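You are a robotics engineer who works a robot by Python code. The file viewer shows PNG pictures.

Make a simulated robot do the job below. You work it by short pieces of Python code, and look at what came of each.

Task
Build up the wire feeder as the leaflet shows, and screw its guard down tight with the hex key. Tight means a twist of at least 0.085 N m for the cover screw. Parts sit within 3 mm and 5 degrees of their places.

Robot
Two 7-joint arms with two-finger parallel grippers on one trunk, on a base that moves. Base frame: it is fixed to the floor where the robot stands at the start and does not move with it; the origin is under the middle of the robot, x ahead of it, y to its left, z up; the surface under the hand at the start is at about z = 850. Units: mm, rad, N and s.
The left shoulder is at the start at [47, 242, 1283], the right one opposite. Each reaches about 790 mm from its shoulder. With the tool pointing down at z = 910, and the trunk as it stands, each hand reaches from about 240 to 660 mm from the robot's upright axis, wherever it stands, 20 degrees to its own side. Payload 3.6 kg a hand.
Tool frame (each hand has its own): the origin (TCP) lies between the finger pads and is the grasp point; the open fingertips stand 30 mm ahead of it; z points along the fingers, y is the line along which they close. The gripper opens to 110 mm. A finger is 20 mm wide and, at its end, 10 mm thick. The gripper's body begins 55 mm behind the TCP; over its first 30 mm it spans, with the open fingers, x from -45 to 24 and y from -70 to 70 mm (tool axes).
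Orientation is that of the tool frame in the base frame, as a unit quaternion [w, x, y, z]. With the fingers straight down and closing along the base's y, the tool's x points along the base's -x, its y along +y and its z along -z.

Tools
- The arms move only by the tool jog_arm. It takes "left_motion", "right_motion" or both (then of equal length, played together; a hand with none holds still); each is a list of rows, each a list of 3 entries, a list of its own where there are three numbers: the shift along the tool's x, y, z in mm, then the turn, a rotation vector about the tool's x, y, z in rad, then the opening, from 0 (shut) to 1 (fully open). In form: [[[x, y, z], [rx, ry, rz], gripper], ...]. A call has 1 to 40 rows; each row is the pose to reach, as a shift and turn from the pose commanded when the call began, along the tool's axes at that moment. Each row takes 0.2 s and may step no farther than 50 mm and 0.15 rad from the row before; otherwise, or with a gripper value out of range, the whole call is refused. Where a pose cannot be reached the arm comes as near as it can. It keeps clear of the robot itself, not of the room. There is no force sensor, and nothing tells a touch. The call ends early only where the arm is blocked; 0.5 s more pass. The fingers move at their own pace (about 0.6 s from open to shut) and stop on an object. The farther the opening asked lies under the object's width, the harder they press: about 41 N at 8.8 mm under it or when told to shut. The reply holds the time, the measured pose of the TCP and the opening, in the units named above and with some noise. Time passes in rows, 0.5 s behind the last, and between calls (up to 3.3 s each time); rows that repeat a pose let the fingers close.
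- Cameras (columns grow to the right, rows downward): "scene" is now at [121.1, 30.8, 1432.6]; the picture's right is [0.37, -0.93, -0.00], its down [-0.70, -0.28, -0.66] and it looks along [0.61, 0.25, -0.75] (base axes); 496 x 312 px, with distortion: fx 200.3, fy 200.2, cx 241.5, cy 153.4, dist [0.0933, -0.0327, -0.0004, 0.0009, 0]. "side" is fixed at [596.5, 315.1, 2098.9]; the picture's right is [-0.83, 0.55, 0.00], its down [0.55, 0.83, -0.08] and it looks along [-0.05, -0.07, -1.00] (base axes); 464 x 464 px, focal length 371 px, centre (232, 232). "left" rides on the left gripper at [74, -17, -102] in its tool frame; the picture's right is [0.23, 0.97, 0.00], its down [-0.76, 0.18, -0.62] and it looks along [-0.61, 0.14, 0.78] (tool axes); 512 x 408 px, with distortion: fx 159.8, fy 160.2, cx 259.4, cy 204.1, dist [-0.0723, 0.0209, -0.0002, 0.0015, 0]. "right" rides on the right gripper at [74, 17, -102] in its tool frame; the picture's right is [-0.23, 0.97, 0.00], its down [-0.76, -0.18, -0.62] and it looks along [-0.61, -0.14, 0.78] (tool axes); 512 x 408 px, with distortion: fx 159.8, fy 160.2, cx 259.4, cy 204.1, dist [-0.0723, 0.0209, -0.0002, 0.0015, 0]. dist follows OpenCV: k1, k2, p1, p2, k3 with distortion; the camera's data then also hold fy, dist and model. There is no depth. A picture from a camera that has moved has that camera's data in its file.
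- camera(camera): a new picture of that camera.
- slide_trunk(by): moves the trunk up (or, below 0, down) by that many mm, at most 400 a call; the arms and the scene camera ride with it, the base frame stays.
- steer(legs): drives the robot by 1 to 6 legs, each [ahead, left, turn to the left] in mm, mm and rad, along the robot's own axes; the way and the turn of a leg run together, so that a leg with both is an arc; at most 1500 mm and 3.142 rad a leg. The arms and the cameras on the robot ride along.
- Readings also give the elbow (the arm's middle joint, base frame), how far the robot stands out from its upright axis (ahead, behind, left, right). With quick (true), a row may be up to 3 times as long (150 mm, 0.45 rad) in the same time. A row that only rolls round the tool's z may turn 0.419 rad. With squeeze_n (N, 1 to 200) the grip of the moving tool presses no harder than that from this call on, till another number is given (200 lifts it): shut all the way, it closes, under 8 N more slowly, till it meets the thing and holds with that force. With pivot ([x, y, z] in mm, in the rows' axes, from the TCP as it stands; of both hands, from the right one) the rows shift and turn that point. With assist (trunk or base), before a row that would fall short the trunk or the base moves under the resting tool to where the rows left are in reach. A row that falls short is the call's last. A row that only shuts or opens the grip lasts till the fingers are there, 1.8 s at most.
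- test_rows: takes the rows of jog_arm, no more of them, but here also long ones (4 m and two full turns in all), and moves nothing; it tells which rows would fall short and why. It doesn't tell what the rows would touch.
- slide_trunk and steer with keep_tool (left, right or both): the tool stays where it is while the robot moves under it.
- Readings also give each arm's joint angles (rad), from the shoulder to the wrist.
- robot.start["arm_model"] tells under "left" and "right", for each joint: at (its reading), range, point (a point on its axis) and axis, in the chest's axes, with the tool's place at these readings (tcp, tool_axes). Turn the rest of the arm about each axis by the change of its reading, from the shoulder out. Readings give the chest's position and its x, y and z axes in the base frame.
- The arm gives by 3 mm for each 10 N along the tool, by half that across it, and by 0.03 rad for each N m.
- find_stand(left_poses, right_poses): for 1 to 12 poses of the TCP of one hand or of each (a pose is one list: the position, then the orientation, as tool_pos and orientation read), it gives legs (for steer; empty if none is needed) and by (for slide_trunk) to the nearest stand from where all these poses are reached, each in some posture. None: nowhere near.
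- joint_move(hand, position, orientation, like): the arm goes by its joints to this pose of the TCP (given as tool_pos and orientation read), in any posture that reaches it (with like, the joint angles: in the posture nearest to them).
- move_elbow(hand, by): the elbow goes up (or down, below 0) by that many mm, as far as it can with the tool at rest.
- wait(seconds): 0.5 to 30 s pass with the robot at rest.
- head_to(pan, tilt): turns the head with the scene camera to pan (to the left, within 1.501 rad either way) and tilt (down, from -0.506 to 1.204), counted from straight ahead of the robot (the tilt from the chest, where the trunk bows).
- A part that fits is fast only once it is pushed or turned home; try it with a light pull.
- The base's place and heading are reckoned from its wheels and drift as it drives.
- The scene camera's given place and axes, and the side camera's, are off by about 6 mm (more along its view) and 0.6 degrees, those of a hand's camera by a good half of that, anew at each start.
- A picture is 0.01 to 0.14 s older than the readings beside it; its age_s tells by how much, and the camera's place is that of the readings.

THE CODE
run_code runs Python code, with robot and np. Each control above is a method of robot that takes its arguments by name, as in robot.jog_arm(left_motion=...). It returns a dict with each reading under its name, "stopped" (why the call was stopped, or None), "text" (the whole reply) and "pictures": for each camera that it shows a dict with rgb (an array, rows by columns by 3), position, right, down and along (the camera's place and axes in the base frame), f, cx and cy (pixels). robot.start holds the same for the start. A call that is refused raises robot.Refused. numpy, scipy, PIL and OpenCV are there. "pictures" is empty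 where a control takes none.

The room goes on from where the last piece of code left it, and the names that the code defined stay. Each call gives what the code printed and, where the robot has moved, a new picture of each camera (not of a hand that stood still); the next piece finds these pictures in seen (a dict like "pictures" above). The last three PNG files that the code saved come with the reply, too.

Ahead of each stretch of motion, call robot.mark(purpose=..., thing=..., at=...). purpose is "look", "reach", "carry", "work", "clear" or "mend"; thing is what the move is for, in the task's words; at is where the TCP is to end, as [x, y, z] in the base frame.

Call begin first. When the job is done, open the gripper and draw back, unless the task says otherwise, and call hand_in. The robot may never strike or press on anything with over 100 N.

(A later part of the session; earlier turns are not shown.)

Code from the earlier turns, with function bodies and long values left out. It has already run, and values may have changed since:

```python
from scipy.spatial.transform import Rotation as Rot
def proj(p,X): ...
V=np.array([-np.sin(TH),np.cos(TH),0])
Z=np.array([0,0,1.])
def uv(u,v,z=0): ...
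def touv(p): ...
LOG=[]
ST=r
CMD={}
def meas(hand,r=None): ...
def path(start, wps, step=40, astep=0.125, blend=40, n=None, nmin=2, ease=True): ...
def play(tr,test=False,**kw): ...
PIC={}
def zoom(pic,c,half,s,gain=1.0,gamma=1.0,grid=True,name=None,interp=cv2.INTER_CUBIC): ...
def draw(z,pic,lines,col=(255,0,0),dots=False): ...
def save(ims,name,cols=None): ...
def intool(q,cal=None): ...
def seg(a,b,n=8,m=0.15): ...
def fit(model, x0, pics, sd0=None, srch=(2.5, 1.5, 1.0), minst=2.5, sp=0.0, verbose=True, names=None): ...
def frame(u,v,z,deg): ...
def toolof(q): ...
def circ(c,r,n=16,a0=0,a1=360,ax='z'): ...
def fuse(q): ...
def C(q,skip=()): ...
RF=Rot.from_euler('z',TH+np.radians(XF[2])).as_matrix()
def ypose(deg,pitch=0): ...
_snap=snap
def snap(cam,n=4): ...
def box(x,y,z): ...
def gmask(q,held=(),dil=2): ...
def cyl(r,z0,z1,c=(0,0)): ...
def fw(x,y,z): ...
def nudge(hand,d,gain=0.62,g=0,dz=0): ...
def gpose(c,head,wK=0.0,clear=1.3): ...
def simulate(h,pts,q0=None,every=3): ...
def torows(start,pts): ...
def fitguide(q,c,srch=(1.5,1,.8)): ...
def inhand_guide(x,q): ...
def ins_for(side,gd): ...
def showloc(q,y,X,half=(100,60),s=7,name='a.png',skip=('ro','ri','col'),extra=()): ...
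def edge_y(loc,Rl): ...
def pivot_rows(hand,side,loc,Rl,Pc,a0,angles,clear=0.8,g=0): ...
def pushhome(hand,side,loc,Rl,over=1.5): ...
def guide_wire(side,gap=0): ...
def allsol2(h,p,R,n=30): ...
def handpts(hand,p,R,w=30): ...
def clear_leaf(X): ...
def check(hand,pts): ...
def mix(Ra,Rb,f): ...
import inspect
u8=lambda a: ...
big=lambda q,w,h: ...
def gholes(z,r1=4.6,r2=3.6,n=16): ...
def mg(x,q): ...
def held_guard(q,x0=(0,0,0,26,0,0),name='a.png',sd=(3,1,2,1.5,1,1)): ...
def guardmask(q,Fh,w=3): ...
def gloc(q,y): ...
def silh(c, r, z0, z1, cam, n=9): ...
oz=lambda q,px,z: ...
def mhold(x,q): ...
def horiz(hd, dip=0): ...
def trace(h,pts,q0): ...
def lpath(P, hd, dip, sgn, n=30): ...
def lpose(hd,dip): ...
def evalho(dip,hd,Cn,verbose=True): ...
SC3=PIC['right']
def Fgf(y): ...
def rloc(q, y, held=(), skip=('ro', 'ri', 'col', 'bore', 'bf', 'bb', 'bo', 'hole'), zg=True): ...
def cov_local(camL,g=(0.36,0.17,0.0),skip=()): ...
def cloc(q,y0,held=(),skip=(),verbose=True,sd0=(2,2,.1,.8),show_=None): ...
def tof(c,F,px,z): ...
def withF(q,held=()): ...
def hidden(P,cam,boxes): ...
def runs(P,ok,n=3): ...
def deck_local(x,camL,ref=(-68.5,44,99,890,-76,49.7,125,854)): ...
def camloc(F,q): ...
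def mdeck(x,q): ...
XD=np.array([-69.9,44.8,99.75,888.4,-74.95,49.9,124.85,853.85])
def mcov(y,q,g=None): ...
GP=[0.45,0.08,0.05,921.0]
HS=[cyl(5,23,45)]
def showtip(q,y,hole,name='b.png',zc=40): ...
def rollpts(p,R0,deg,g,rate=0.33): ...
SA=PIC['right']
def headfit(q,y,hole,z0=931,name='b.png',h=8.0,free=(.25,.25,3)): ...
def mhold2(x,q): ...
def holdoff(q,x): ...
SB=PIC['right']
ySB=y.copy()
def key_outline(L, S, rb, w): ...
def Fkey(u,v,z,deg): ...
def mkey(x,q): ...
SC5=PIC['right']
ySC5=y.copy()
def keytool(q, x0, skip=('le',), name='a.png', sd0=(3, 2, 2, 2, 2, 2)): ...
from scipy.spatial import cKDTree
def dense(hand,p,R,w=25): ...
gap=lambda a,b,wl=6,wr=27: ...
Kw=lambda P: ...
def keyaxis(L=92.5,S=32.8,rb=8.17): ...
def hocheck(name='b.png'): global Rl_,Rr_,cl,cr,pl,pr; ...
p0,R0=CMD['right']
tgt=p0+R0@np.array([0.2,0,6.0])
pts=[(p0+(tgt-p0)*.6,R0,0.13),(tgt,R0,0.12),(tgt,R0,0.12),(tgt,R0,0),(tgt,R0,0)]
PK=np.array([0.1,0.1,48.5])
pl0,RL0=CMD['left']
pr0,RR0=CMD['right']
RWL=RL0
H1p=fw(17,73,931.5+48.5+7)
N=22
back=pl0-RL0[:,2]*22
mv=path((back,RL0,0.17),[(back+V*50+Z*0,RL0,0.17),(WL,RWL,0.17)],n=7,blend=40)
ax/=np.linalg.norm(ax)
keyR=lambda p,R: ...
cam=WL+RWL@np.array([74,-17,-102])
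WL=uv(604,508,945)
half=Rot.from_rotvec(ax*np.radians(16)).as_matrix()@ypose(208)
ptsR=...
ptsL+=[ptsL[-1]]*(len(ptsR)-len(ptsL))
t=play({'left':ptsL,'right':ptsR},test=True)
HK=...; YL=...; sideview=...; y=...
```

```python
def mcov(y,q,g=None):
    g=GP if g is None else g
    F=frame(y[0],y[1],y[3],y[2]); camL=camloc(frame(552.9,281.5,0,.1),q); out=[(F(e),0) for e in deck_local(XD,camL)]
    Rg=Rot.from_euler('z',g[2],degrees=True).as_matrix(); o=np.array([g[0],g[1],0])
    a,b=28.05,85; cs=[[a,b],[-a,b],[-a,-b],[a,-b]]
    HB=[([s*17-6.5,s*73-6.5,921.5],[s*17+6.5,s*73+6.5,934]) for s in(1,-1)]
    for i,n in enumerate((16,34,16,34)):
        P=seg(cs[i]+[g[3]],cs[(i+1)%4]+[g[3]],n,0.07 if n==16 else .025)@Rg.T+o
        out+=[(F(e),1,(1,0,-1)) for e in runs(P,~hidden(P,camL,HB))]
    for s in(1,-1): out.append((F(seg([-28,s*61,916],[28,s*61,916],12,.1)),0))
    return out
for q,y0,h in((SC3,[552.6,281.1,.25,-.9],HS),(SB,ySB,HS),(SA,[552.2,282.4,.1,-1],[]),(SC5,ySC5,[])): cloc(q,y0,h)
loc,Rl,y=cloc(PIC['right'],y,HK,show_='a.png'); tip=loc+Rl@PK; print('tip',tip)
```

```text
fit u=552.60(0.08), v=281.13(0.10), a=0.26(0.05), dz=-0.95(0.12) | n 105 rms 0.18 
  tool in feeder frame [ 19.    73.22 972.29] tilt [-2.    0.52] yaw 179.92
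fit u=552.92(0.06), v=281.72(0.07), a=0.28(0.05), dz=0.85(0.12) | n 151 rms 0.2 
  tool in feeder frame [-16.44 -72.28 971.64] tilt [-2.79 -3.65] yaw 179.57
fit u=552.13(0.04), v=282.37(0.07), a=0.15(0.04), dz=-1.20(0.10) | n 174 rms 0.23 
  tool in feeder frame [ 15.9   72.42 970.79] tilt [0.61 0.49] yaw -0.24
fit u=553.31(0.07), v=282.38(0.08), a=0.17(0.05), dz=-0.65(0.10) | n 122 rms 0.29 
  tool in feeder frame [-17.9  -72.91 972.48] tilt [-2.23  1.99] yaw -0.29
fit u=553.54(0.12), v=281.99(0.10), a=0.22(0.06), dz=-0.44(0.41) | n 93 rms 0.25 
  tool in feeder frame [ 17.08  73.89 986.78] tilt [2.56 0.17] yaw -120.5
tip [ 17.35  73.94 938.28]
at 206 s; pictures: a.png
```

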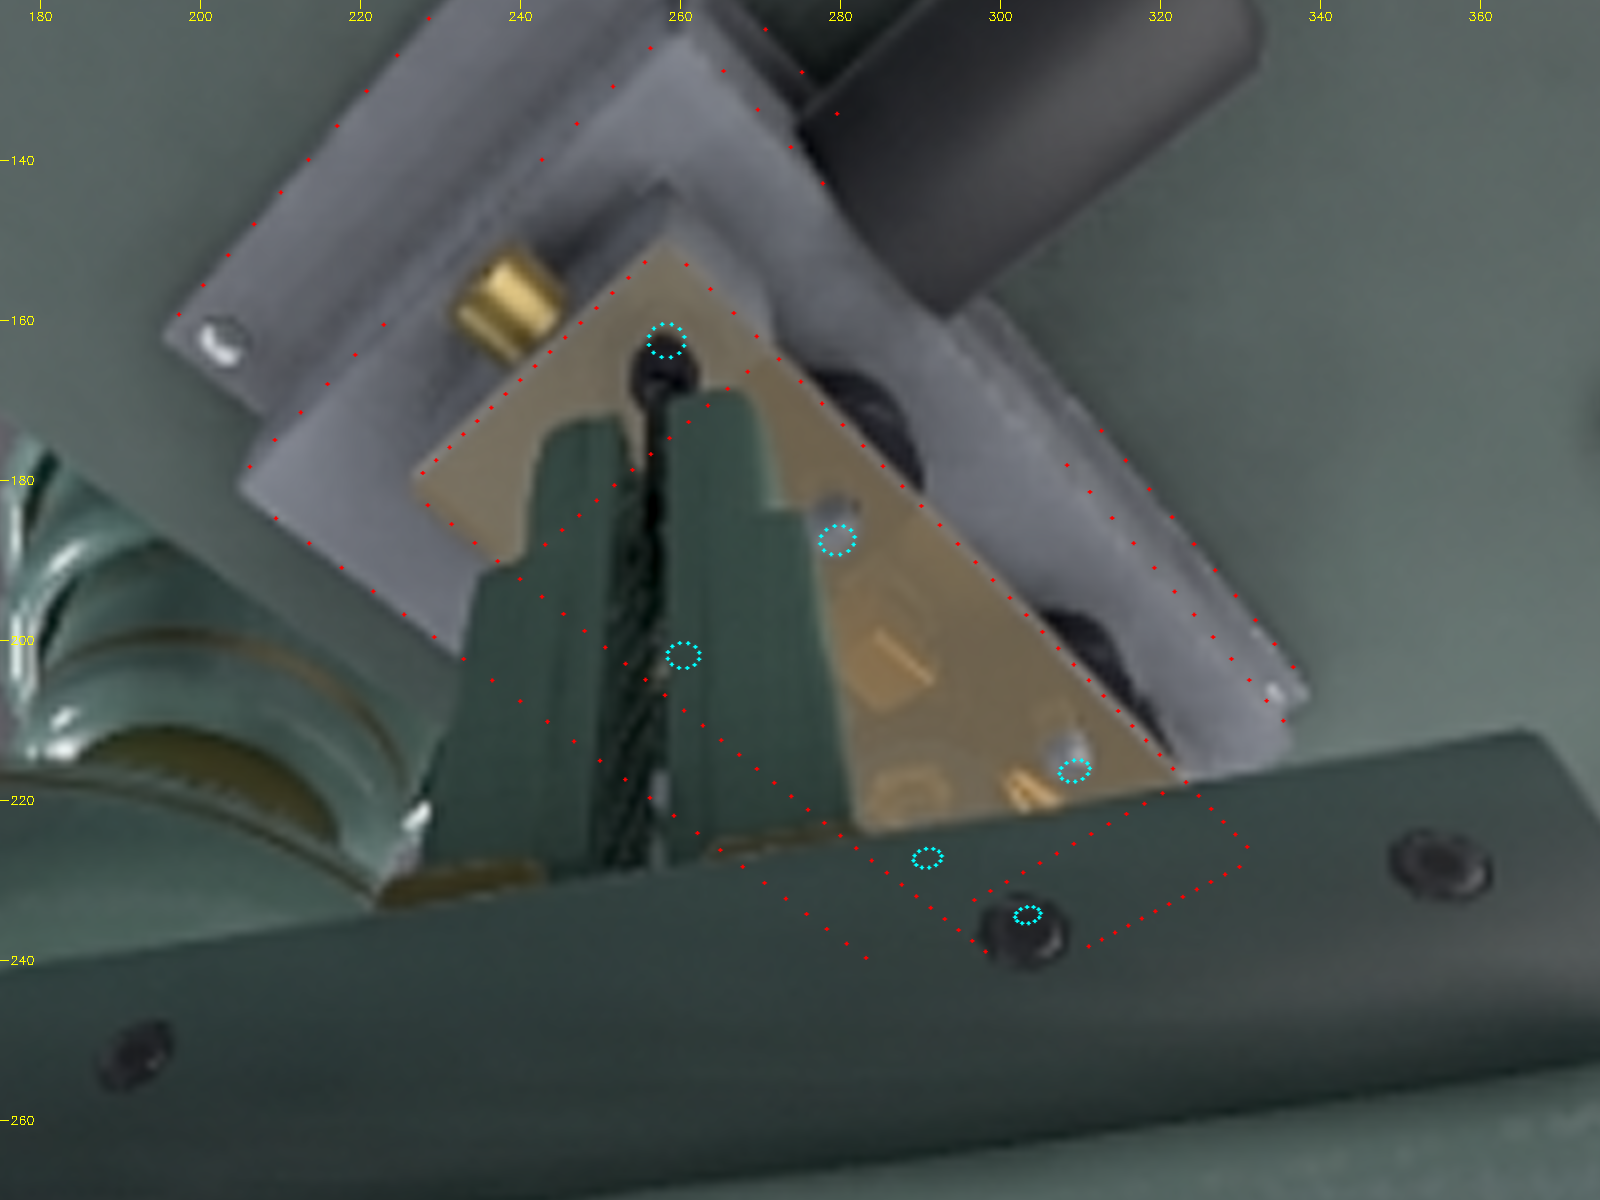

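```python
r=nudge('right',np.array([17,73])-tip[:2],gain=0.65,dz=932.6-tip[2])
loc,Rl,y=cloc(PIC['right'],y,HK); tip=loc+Rl@PK; print('tip',tip)
_=sideview((17,73))
```

```text
nudge [-0.22 -0.61 -5.68]
stopped: None | clock 206.0
right uvz [569.59 355.2  979.4 ] err(uvz) [-0.1   0.45 -1.92] rot err [-0.0004, -0.0028, 0.005] w 4.2 q [1.59, -0.328, -1.459, 1.426, 2.14, -2.112, -1.958]
fit u=553.98(0.13), v=281.15(0.11), a=0.25(0.06), dz=-1.55(0.43) | n 92 rms 0.3 
  tool in feeder frame [ 16.7   73.28 981.33] tilt [ 1.82 -1.67] yaw -119.93
tip [ 16.92  73.23 932.83]
at 206 s; pictures: scene, right, side, b.png
```

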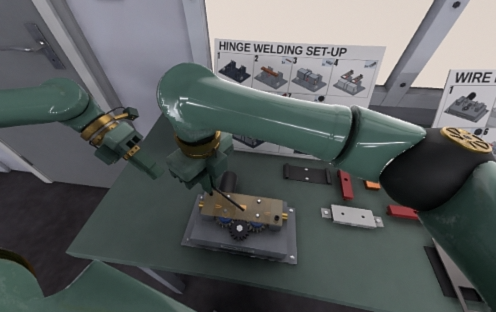

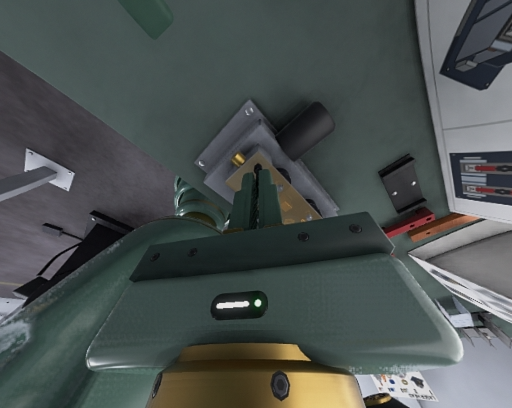

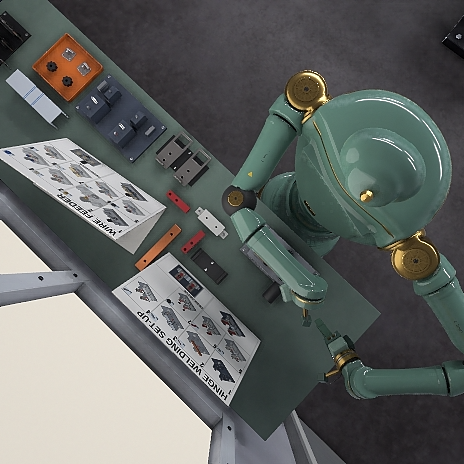

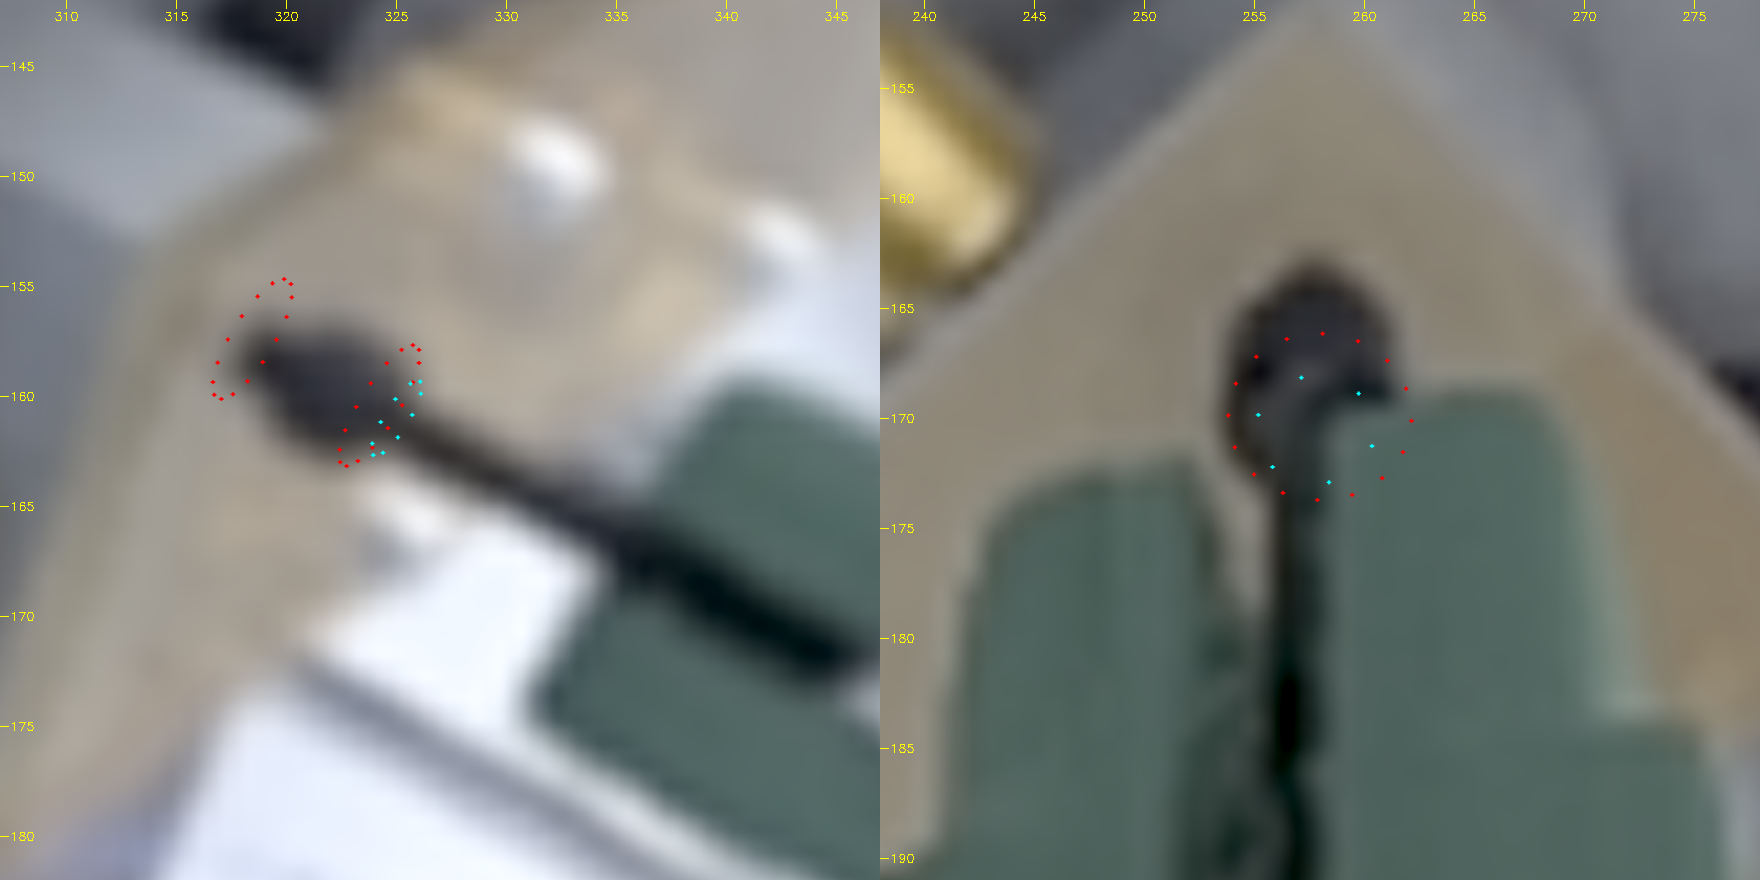

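```python
p0,R0=CMD['right']; d=RF@np.array([0.05,-0.15,0])
robot.mark(purpose="work",thing="first cover screw, with the hex key",at=(p0-Z*4.5).tolist())
r=play({'right':[(p0+d+Z*dz,R0,0) for dz in(-1.5,-3,-4.5)]})
loc,Rl,y=cloc(PIC['right'],y,HK); tip=loc+Rl@PK; print('tip',tip)
_=sideview((17,73))
def zread(n=6):
    a=[]
    for i in range(n):
        q=robot.camera(camera='right'); a.append(np.r_[touv(q['right_tool_pos']) if 'right_tool_pos' in q else touv(meas('right',q)[0])])
    return np.mean(a,0),np.std(a,0)
```

```text
stopped: None | clock 207.0
right uvz [569.37 356.07 978.3 ] err(uvz) [-0.36  1.47  1.48] rot err [-0.0016, -0.0012, 0.0034] w 4.2 q [1.583, -0.328, -1.463, 1.426, 2.131, -2.108, -1.962]
fit u=553.60(0.14), v=281.67(0.11), a=0.25(0.06), dz=-0.45(0.54) | n 90 rms 0.32 
  tool in feeder frame [ 17.1   73.39 979.19] tilt [-0.27 -1.91] yaw -120.02
tip [ 17.23  73.33 930.69]
at 207 s; pictures: scene, right, side, b.png
```

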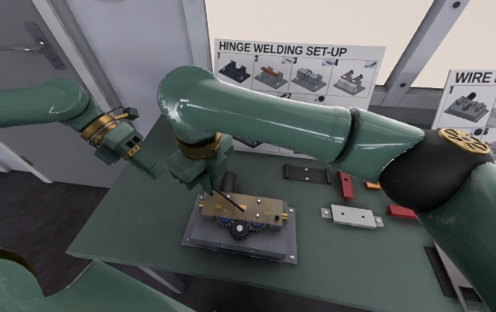

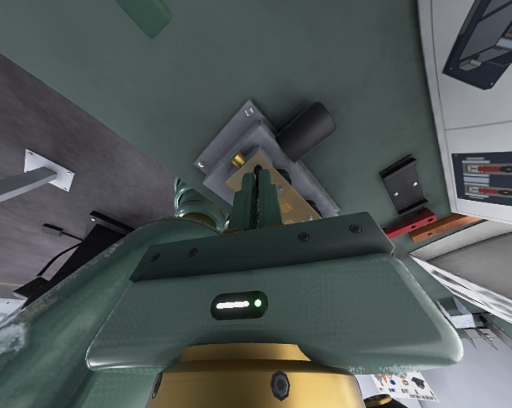

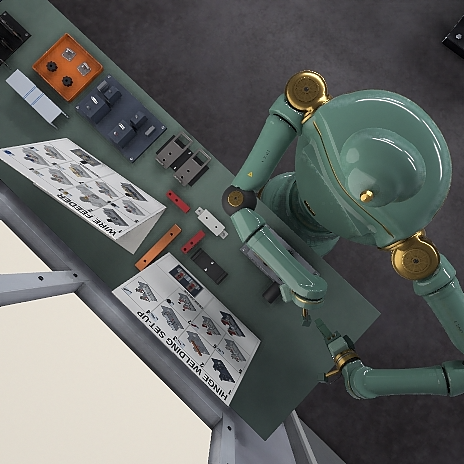

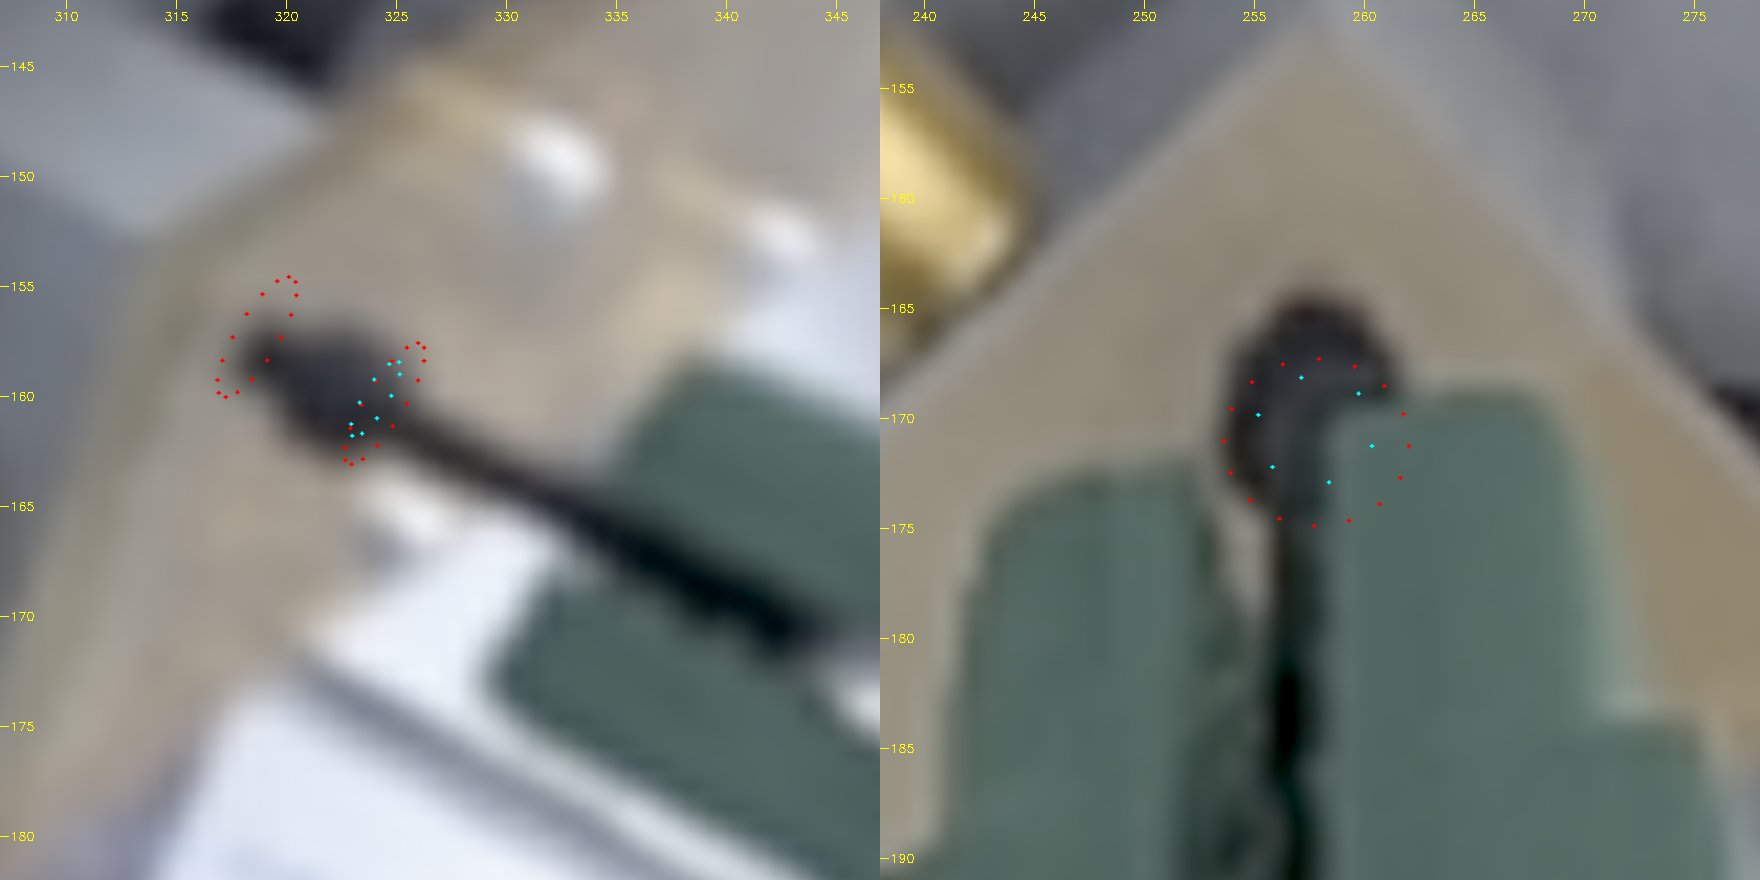

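```python
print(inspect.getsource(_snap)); 
q=robot.camera(camera='right'); print([k for k in q.keys()])
A=[]
for i in range(12):
    q=robot.camera(camera='right'); A.append(np.r_[touv(meas('right',q)[0]),q['right_width'],q['clock']])
print(np.round(A,2))
print([ (round(l['tag'],1),touv(fuse(l)['ftool'][0]).round(1).tolist()) for l in LOG[-8:] if l.get('cam')=='right' and l.get('tool') is not None])
```

```text
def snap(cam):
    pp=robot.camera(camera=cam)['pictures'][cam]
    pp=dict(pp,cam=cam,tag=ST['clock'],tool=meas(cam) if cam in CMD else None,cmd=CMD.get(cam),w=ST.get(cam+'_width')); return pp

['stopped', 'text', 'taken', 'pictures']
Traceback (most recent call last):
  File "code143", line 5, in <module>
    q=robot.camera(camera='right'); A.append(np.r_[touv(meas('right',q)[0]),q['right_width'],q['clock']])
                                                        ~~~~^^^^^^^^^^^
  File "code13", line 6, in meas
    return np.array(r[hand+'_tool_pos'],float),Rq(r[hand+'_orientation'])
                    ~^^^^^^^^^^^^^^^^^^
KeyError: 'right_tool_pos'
at 207 s; pictures: none, as the robot has not moved
```

```python
A=[]
for i in range(6):
    q=robot.camera(camera='right'); pp=q['pictures']['right']; A.append(touv(toolof(dict(pp,cam='right'))[0]))
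print(np.round(A,2)); print(q['text'][:600]); print(q['taken'])
print([ (round(l['tag'],1),touv(toolof(l)[0]).round(1).tolist(),touv(l['tool'][0]).round(1).tolist()) for l in LOG[-8:] if l.get('cam')=='right' and l.get('tool') is not None])
print(ST['text'])
```

```text
[[571.39 354.19 979.18]
 [571.39 354.19 979.18]
 [571.39 354.19 979.18]
 [571.39 354.19 979.18]
 [571.39 354.19 979.18]
 [571.39 354.19 979.18]]
taken

[(198.4, [664.7, 323.7, 1029.8], [665.7, 324.6, 1030.1]), (199.5, [671.2, 346.0, 1005.4], [671.4, 344.7, 1006.4]), (200.9, [672.8, 349.2, 1001.2], [671.9, 350.3, 1000.5]), (205.5, [571.7, 355.1, 986.4], [569.0, 356.8, 986.3]), (206.0, [571.1, 353.8, 980.2], [569.6, 355.2, 979.4]), (207.0, [571.4, 354.2, 979.2], [569.4, 356.1, 978.3])]
clock: 207.0
left_tool_pos: [477.6, 629.4, 943.6]
left_orientation: [0.383, 0.923, -0.017, -0.008]
left_width: 18.4
left_joint angles: [1.271, 1.632, -1.452, 2.047, 2.621, -1.258, -2.738]
left_elbow: [223.3, 856.0, 1171.7]
right_tool_pos: [477.0, 472.7, 978.3]
right_orientation: [0.001, 0.804, 0.594, 0.0]
right_width: 4.2
right_joint angles: [1.583, -0.328, -1.463, 1.426, 2.131, -2.108, -1.962]
right_elbow: [493.2, 186.7, 1138.8]
right joints allow a turn about the tool's z of: [5.411, -1.396]
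trunk travel left (down, up): [-289.0, 474.0]
robot x, y, heading: [135.4, 296.5, -0.009]
stands out: [445.0, 322.0, 617.0, 309.0]
chest position: [192.4, 298.4, 1177.1]
chest axes: [[0.9875, -0.0047, -0.1576], [0.0047, 1.0, -0.0004], [0.1576, -0.0004, 0.9875]]
head pan, tilt: [0.384, 0.85]
at 207 s; pictures: none, as the robot has not moved
```

```python
SV=[(ST['clock'],_[0])]
p0,R0=CMD['right']
r=play({'right':rollpts(p0,R0,60,0,rate=0.15)})
def status(hole,y0=None,side=True,name='b.png'):
    global loc,Rl,y,tip
    loc,Rl,y=cloc(PIC['right'],y if y0 is None else y0,HK); tip=loc+Rl@PK; print('tip',tip,'cmd z',CMD['right'][0][2].round(2),'read z',fuse(PIC['right'])['ftool'][0][2].round(2),'w',ST['right_width'])
    if side: SV.append((ST['clock'],sideview(hole,name)[0]))
status((17,73))
```

```text
stopped: None | clock 209.0
right uvz [569.39 355.25 977.5 ] err(uvz) [-0.34  0.64  0.68] rot err [0.002, 0.0002, -0.0075] w 4.2 q [1.749, -0.319, -1.606, 1.429, 2.183, -1.854, -1.026]
fit u=552.16(0.08), v=281.04(0.09), a=0.06(0.06), dz=-0.46(0.12) | n 115 rms 0.26 
  tool in feeder frame [ 17.07  73.02 977.38] tilt [-0.54  2.15] yaw 179.54
tip [ 17.15  73.02 928.88] cmd z 976.82 read z 976.92 w 4.2
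at 209 s; pictures: scene, right, side, b.png
```

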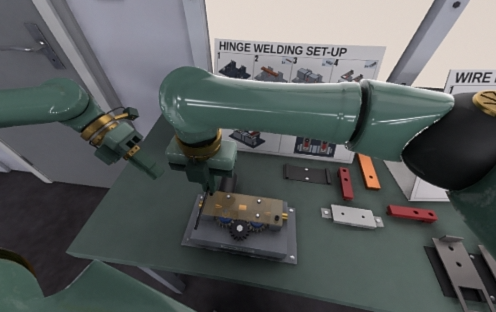

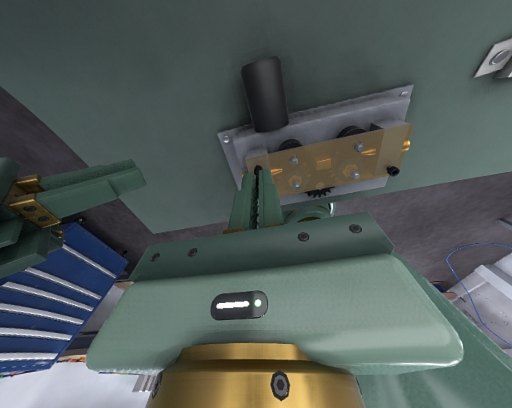

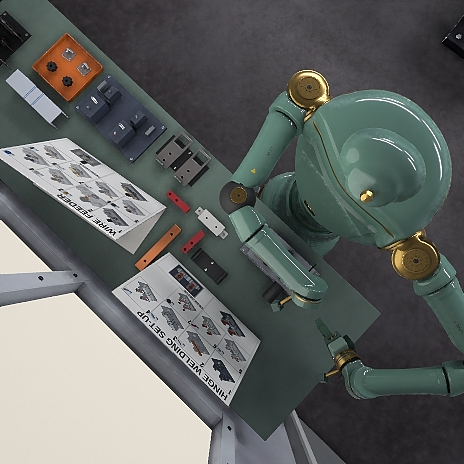

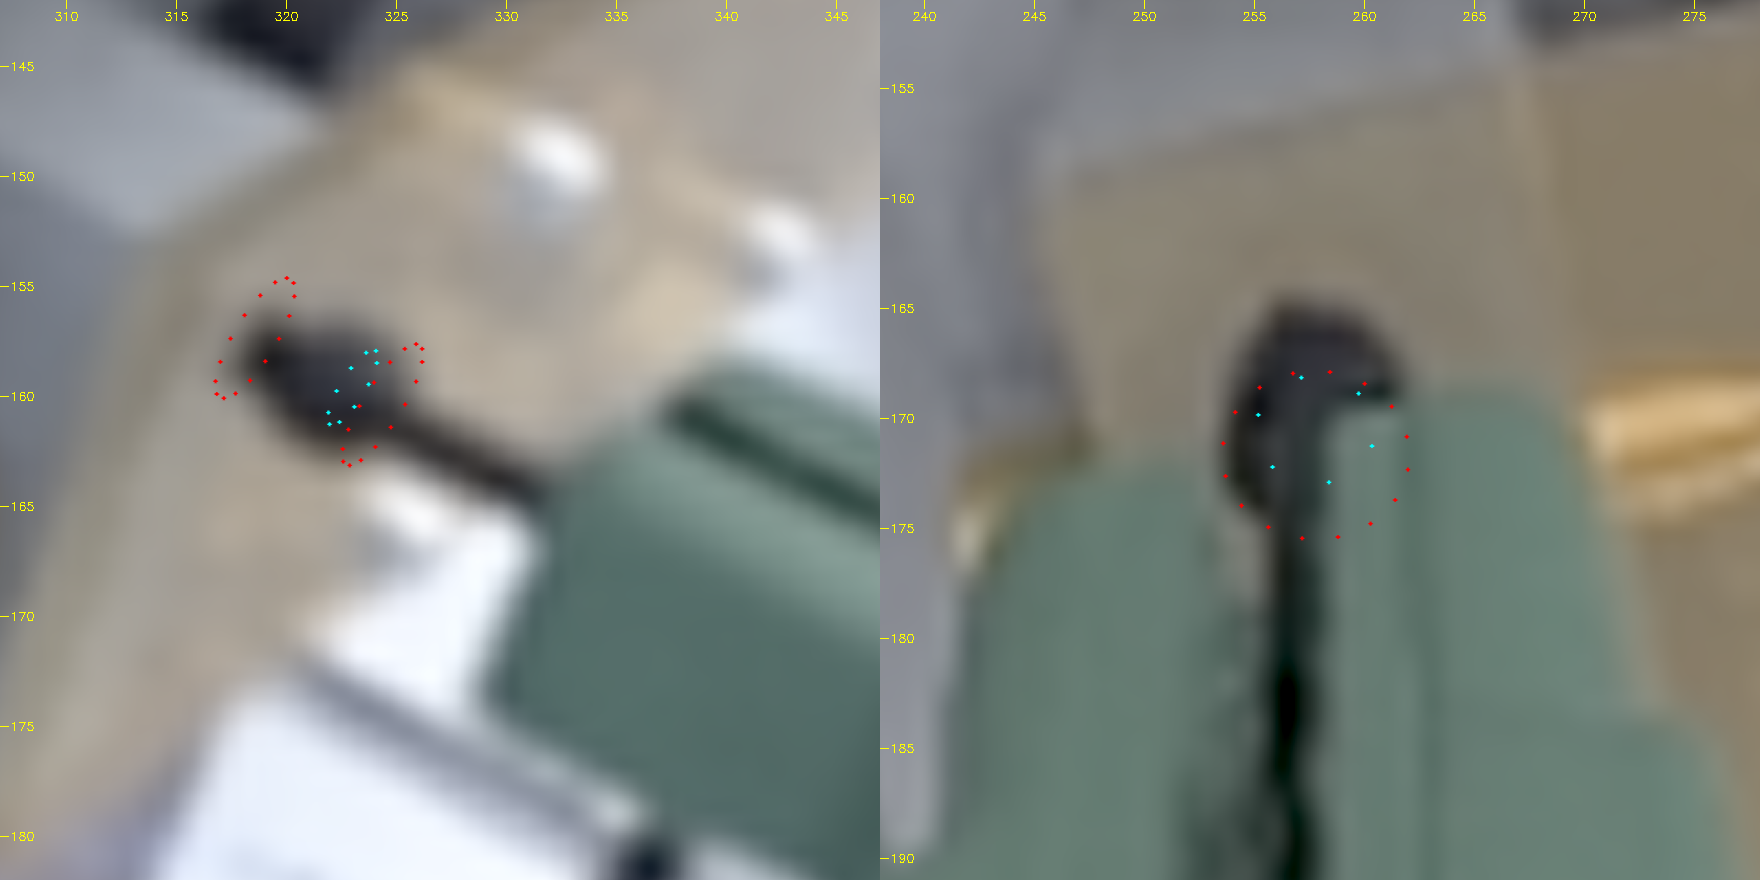

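```python
p0,R0=CMD['right']; p1=p0-Z*2.0
pts=[(p1,R0@Rot.from_rotvec([0,0,0.1]).as_matrix(),0)]; pts+=rollpts(p1,pts[0][1],195-np.degrees(0.1),0,rate=0.33)
t=play({'right':pts},test=True)
r=play({'right':pts})
TURN={1:255,2:0}
status((17,73),y0=[553,282.4,0.1,-0.4])
print([l for l in ST['text'].split('\n') if 'allow' in l])
```

```text
every row is in reach
stopped: None | clock 212.1
right uvz [569.03 355.02 974.9 ] err(uvz) [-0.7   0.42  0.08] rot err [-0.0021, -0.006, -0.0022] w 4.2 q [2.0, -0.361, -1.831, 1.426, 2.323, -1.506, 2.182]
fit u=552.78(0.05), v=282.38(0.09), a=0.10(0.05), dz=-0.33(0.13) | n 144 rms 0.25 
  tool in feeder frame [ 16.68  73.44 976.23] tilt [ 3.45 -4.27] yaw -15.34
tip [ 16.78  73.35 927.73] cmd z 974.82 read z 975.9 w 4.2
["right joints allow a turn about the tool's z of: [0.873, -5.76]"]
at 212 s; pictures: scene, right, side, b.png
```

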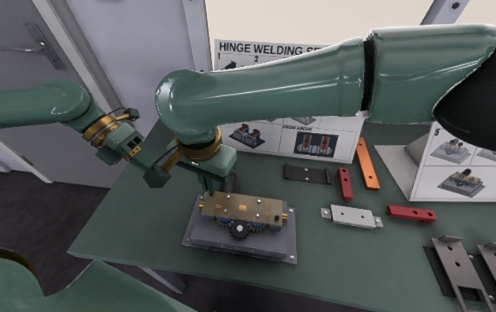

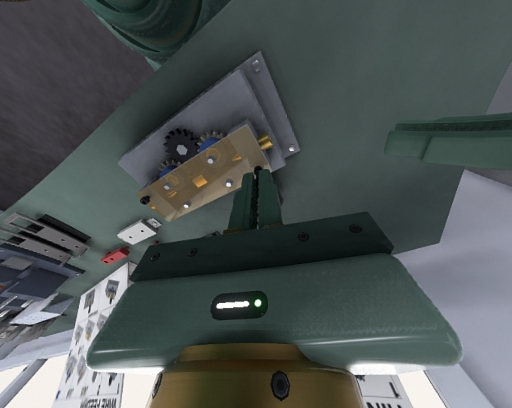

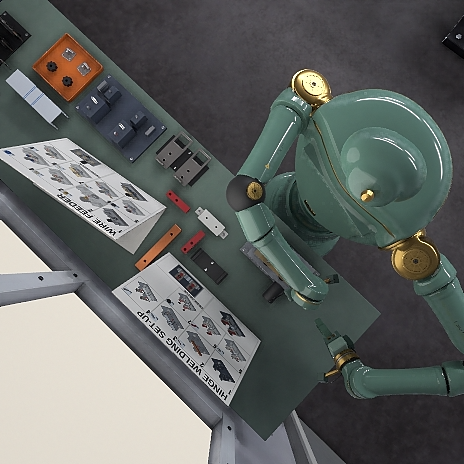

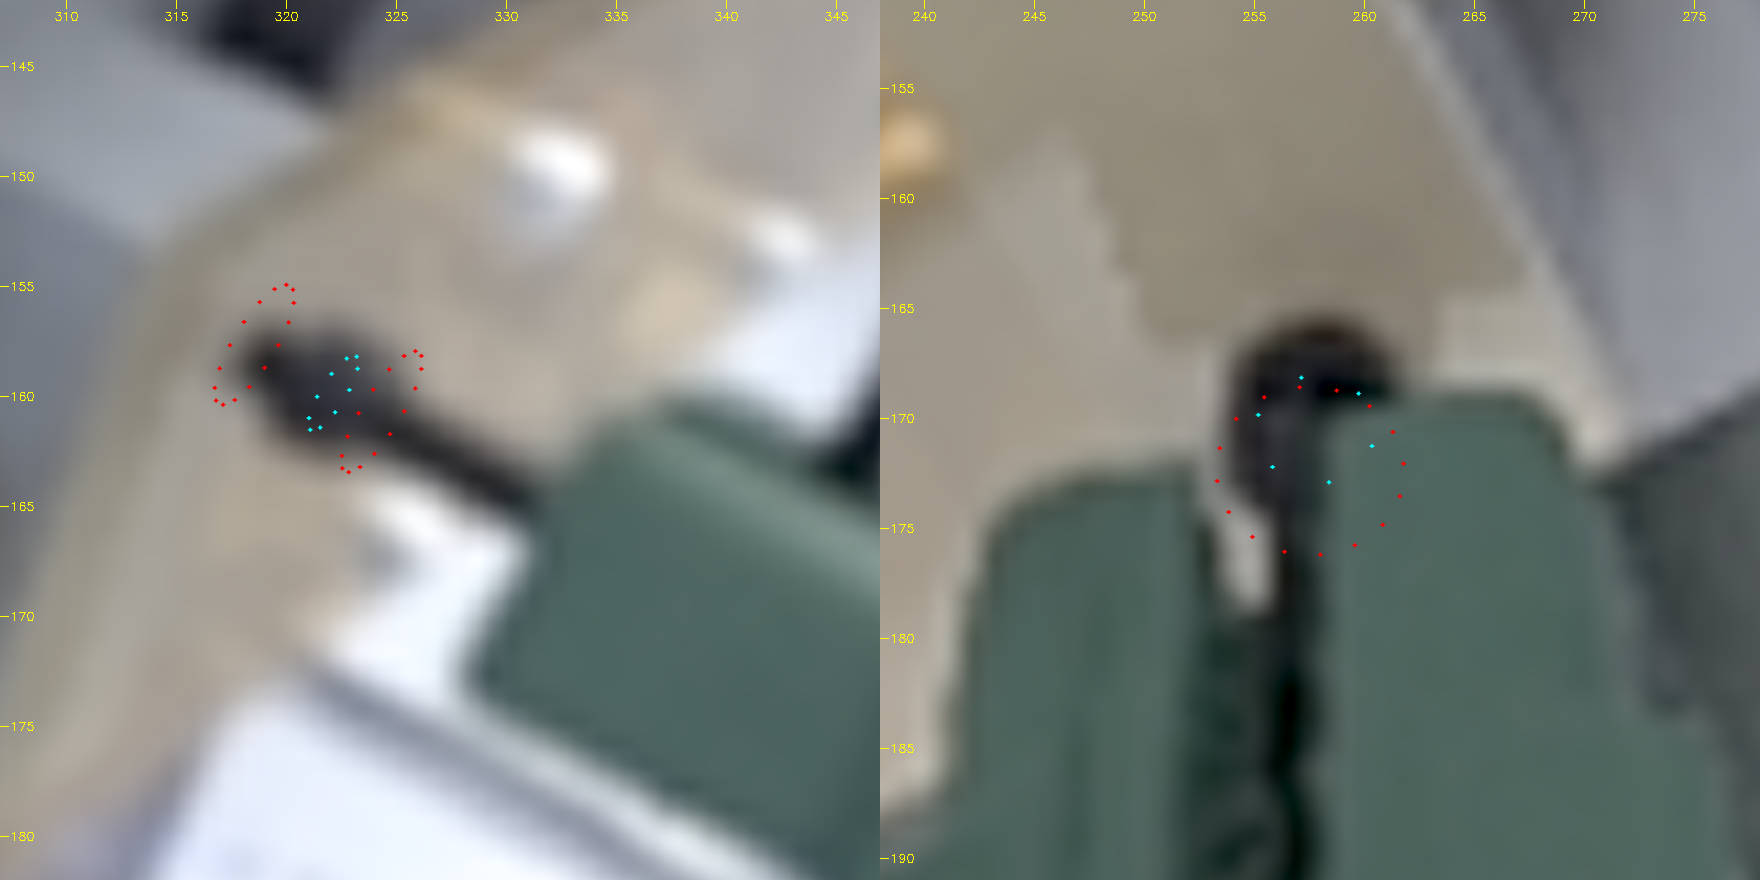

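```python
def rewind(deg=304,lift=7.0):
    p0,R0=CMD['right']; p1=p0+Z*lift
    pts=[(p0+Z*lift*.5,R0,0),(p1,R0,0),(p1,R0@Rot.from_rotvec([0,0,-0.04]).as_matrix(),0)]
    pts+=rollpts(p1,pts[-1][1],-(deg-np.degrees(0.04)),0,rate=0.39)
    return play({'right':pts})
r=rewind()
status((17,73),y0=[553.2,281.5,0.15,-0.5]); cloc(PIC['right'],y,HK,verbose=False,show_='a.png')
print([l for l in ST['text'].split('\n') if 'allow' in l])
```

```text
stopped: None | clock 216.2
right uvz [568.97 353.4  982.7 ] err(uvz) [-0.76 -1.21  0.88] rot err [-0.0002, -0.0045, 0.0005] w 4.2 q [1.429, -0.358, -1.312, 1.431, 2.129, -2.395, -2.667]
fit u=552.96(0.14), v=280.89(0.14), a=0.03(0.08), dz=-1.69(0.37) | n 94 rms 0.33 
  tool in feeder frame [ 17.05  73.14 983.99] tilt [3.45 0.21] yaw -71.0
tip [ 17.28  73.28 935.49] cmd z 981.82 read z 982.3 w 4.2
["right joints allow a turn about the tool's z of: [6.283, -0.524]"]
at 216 s; pictures: scene, right, side, b.png, a.png
```

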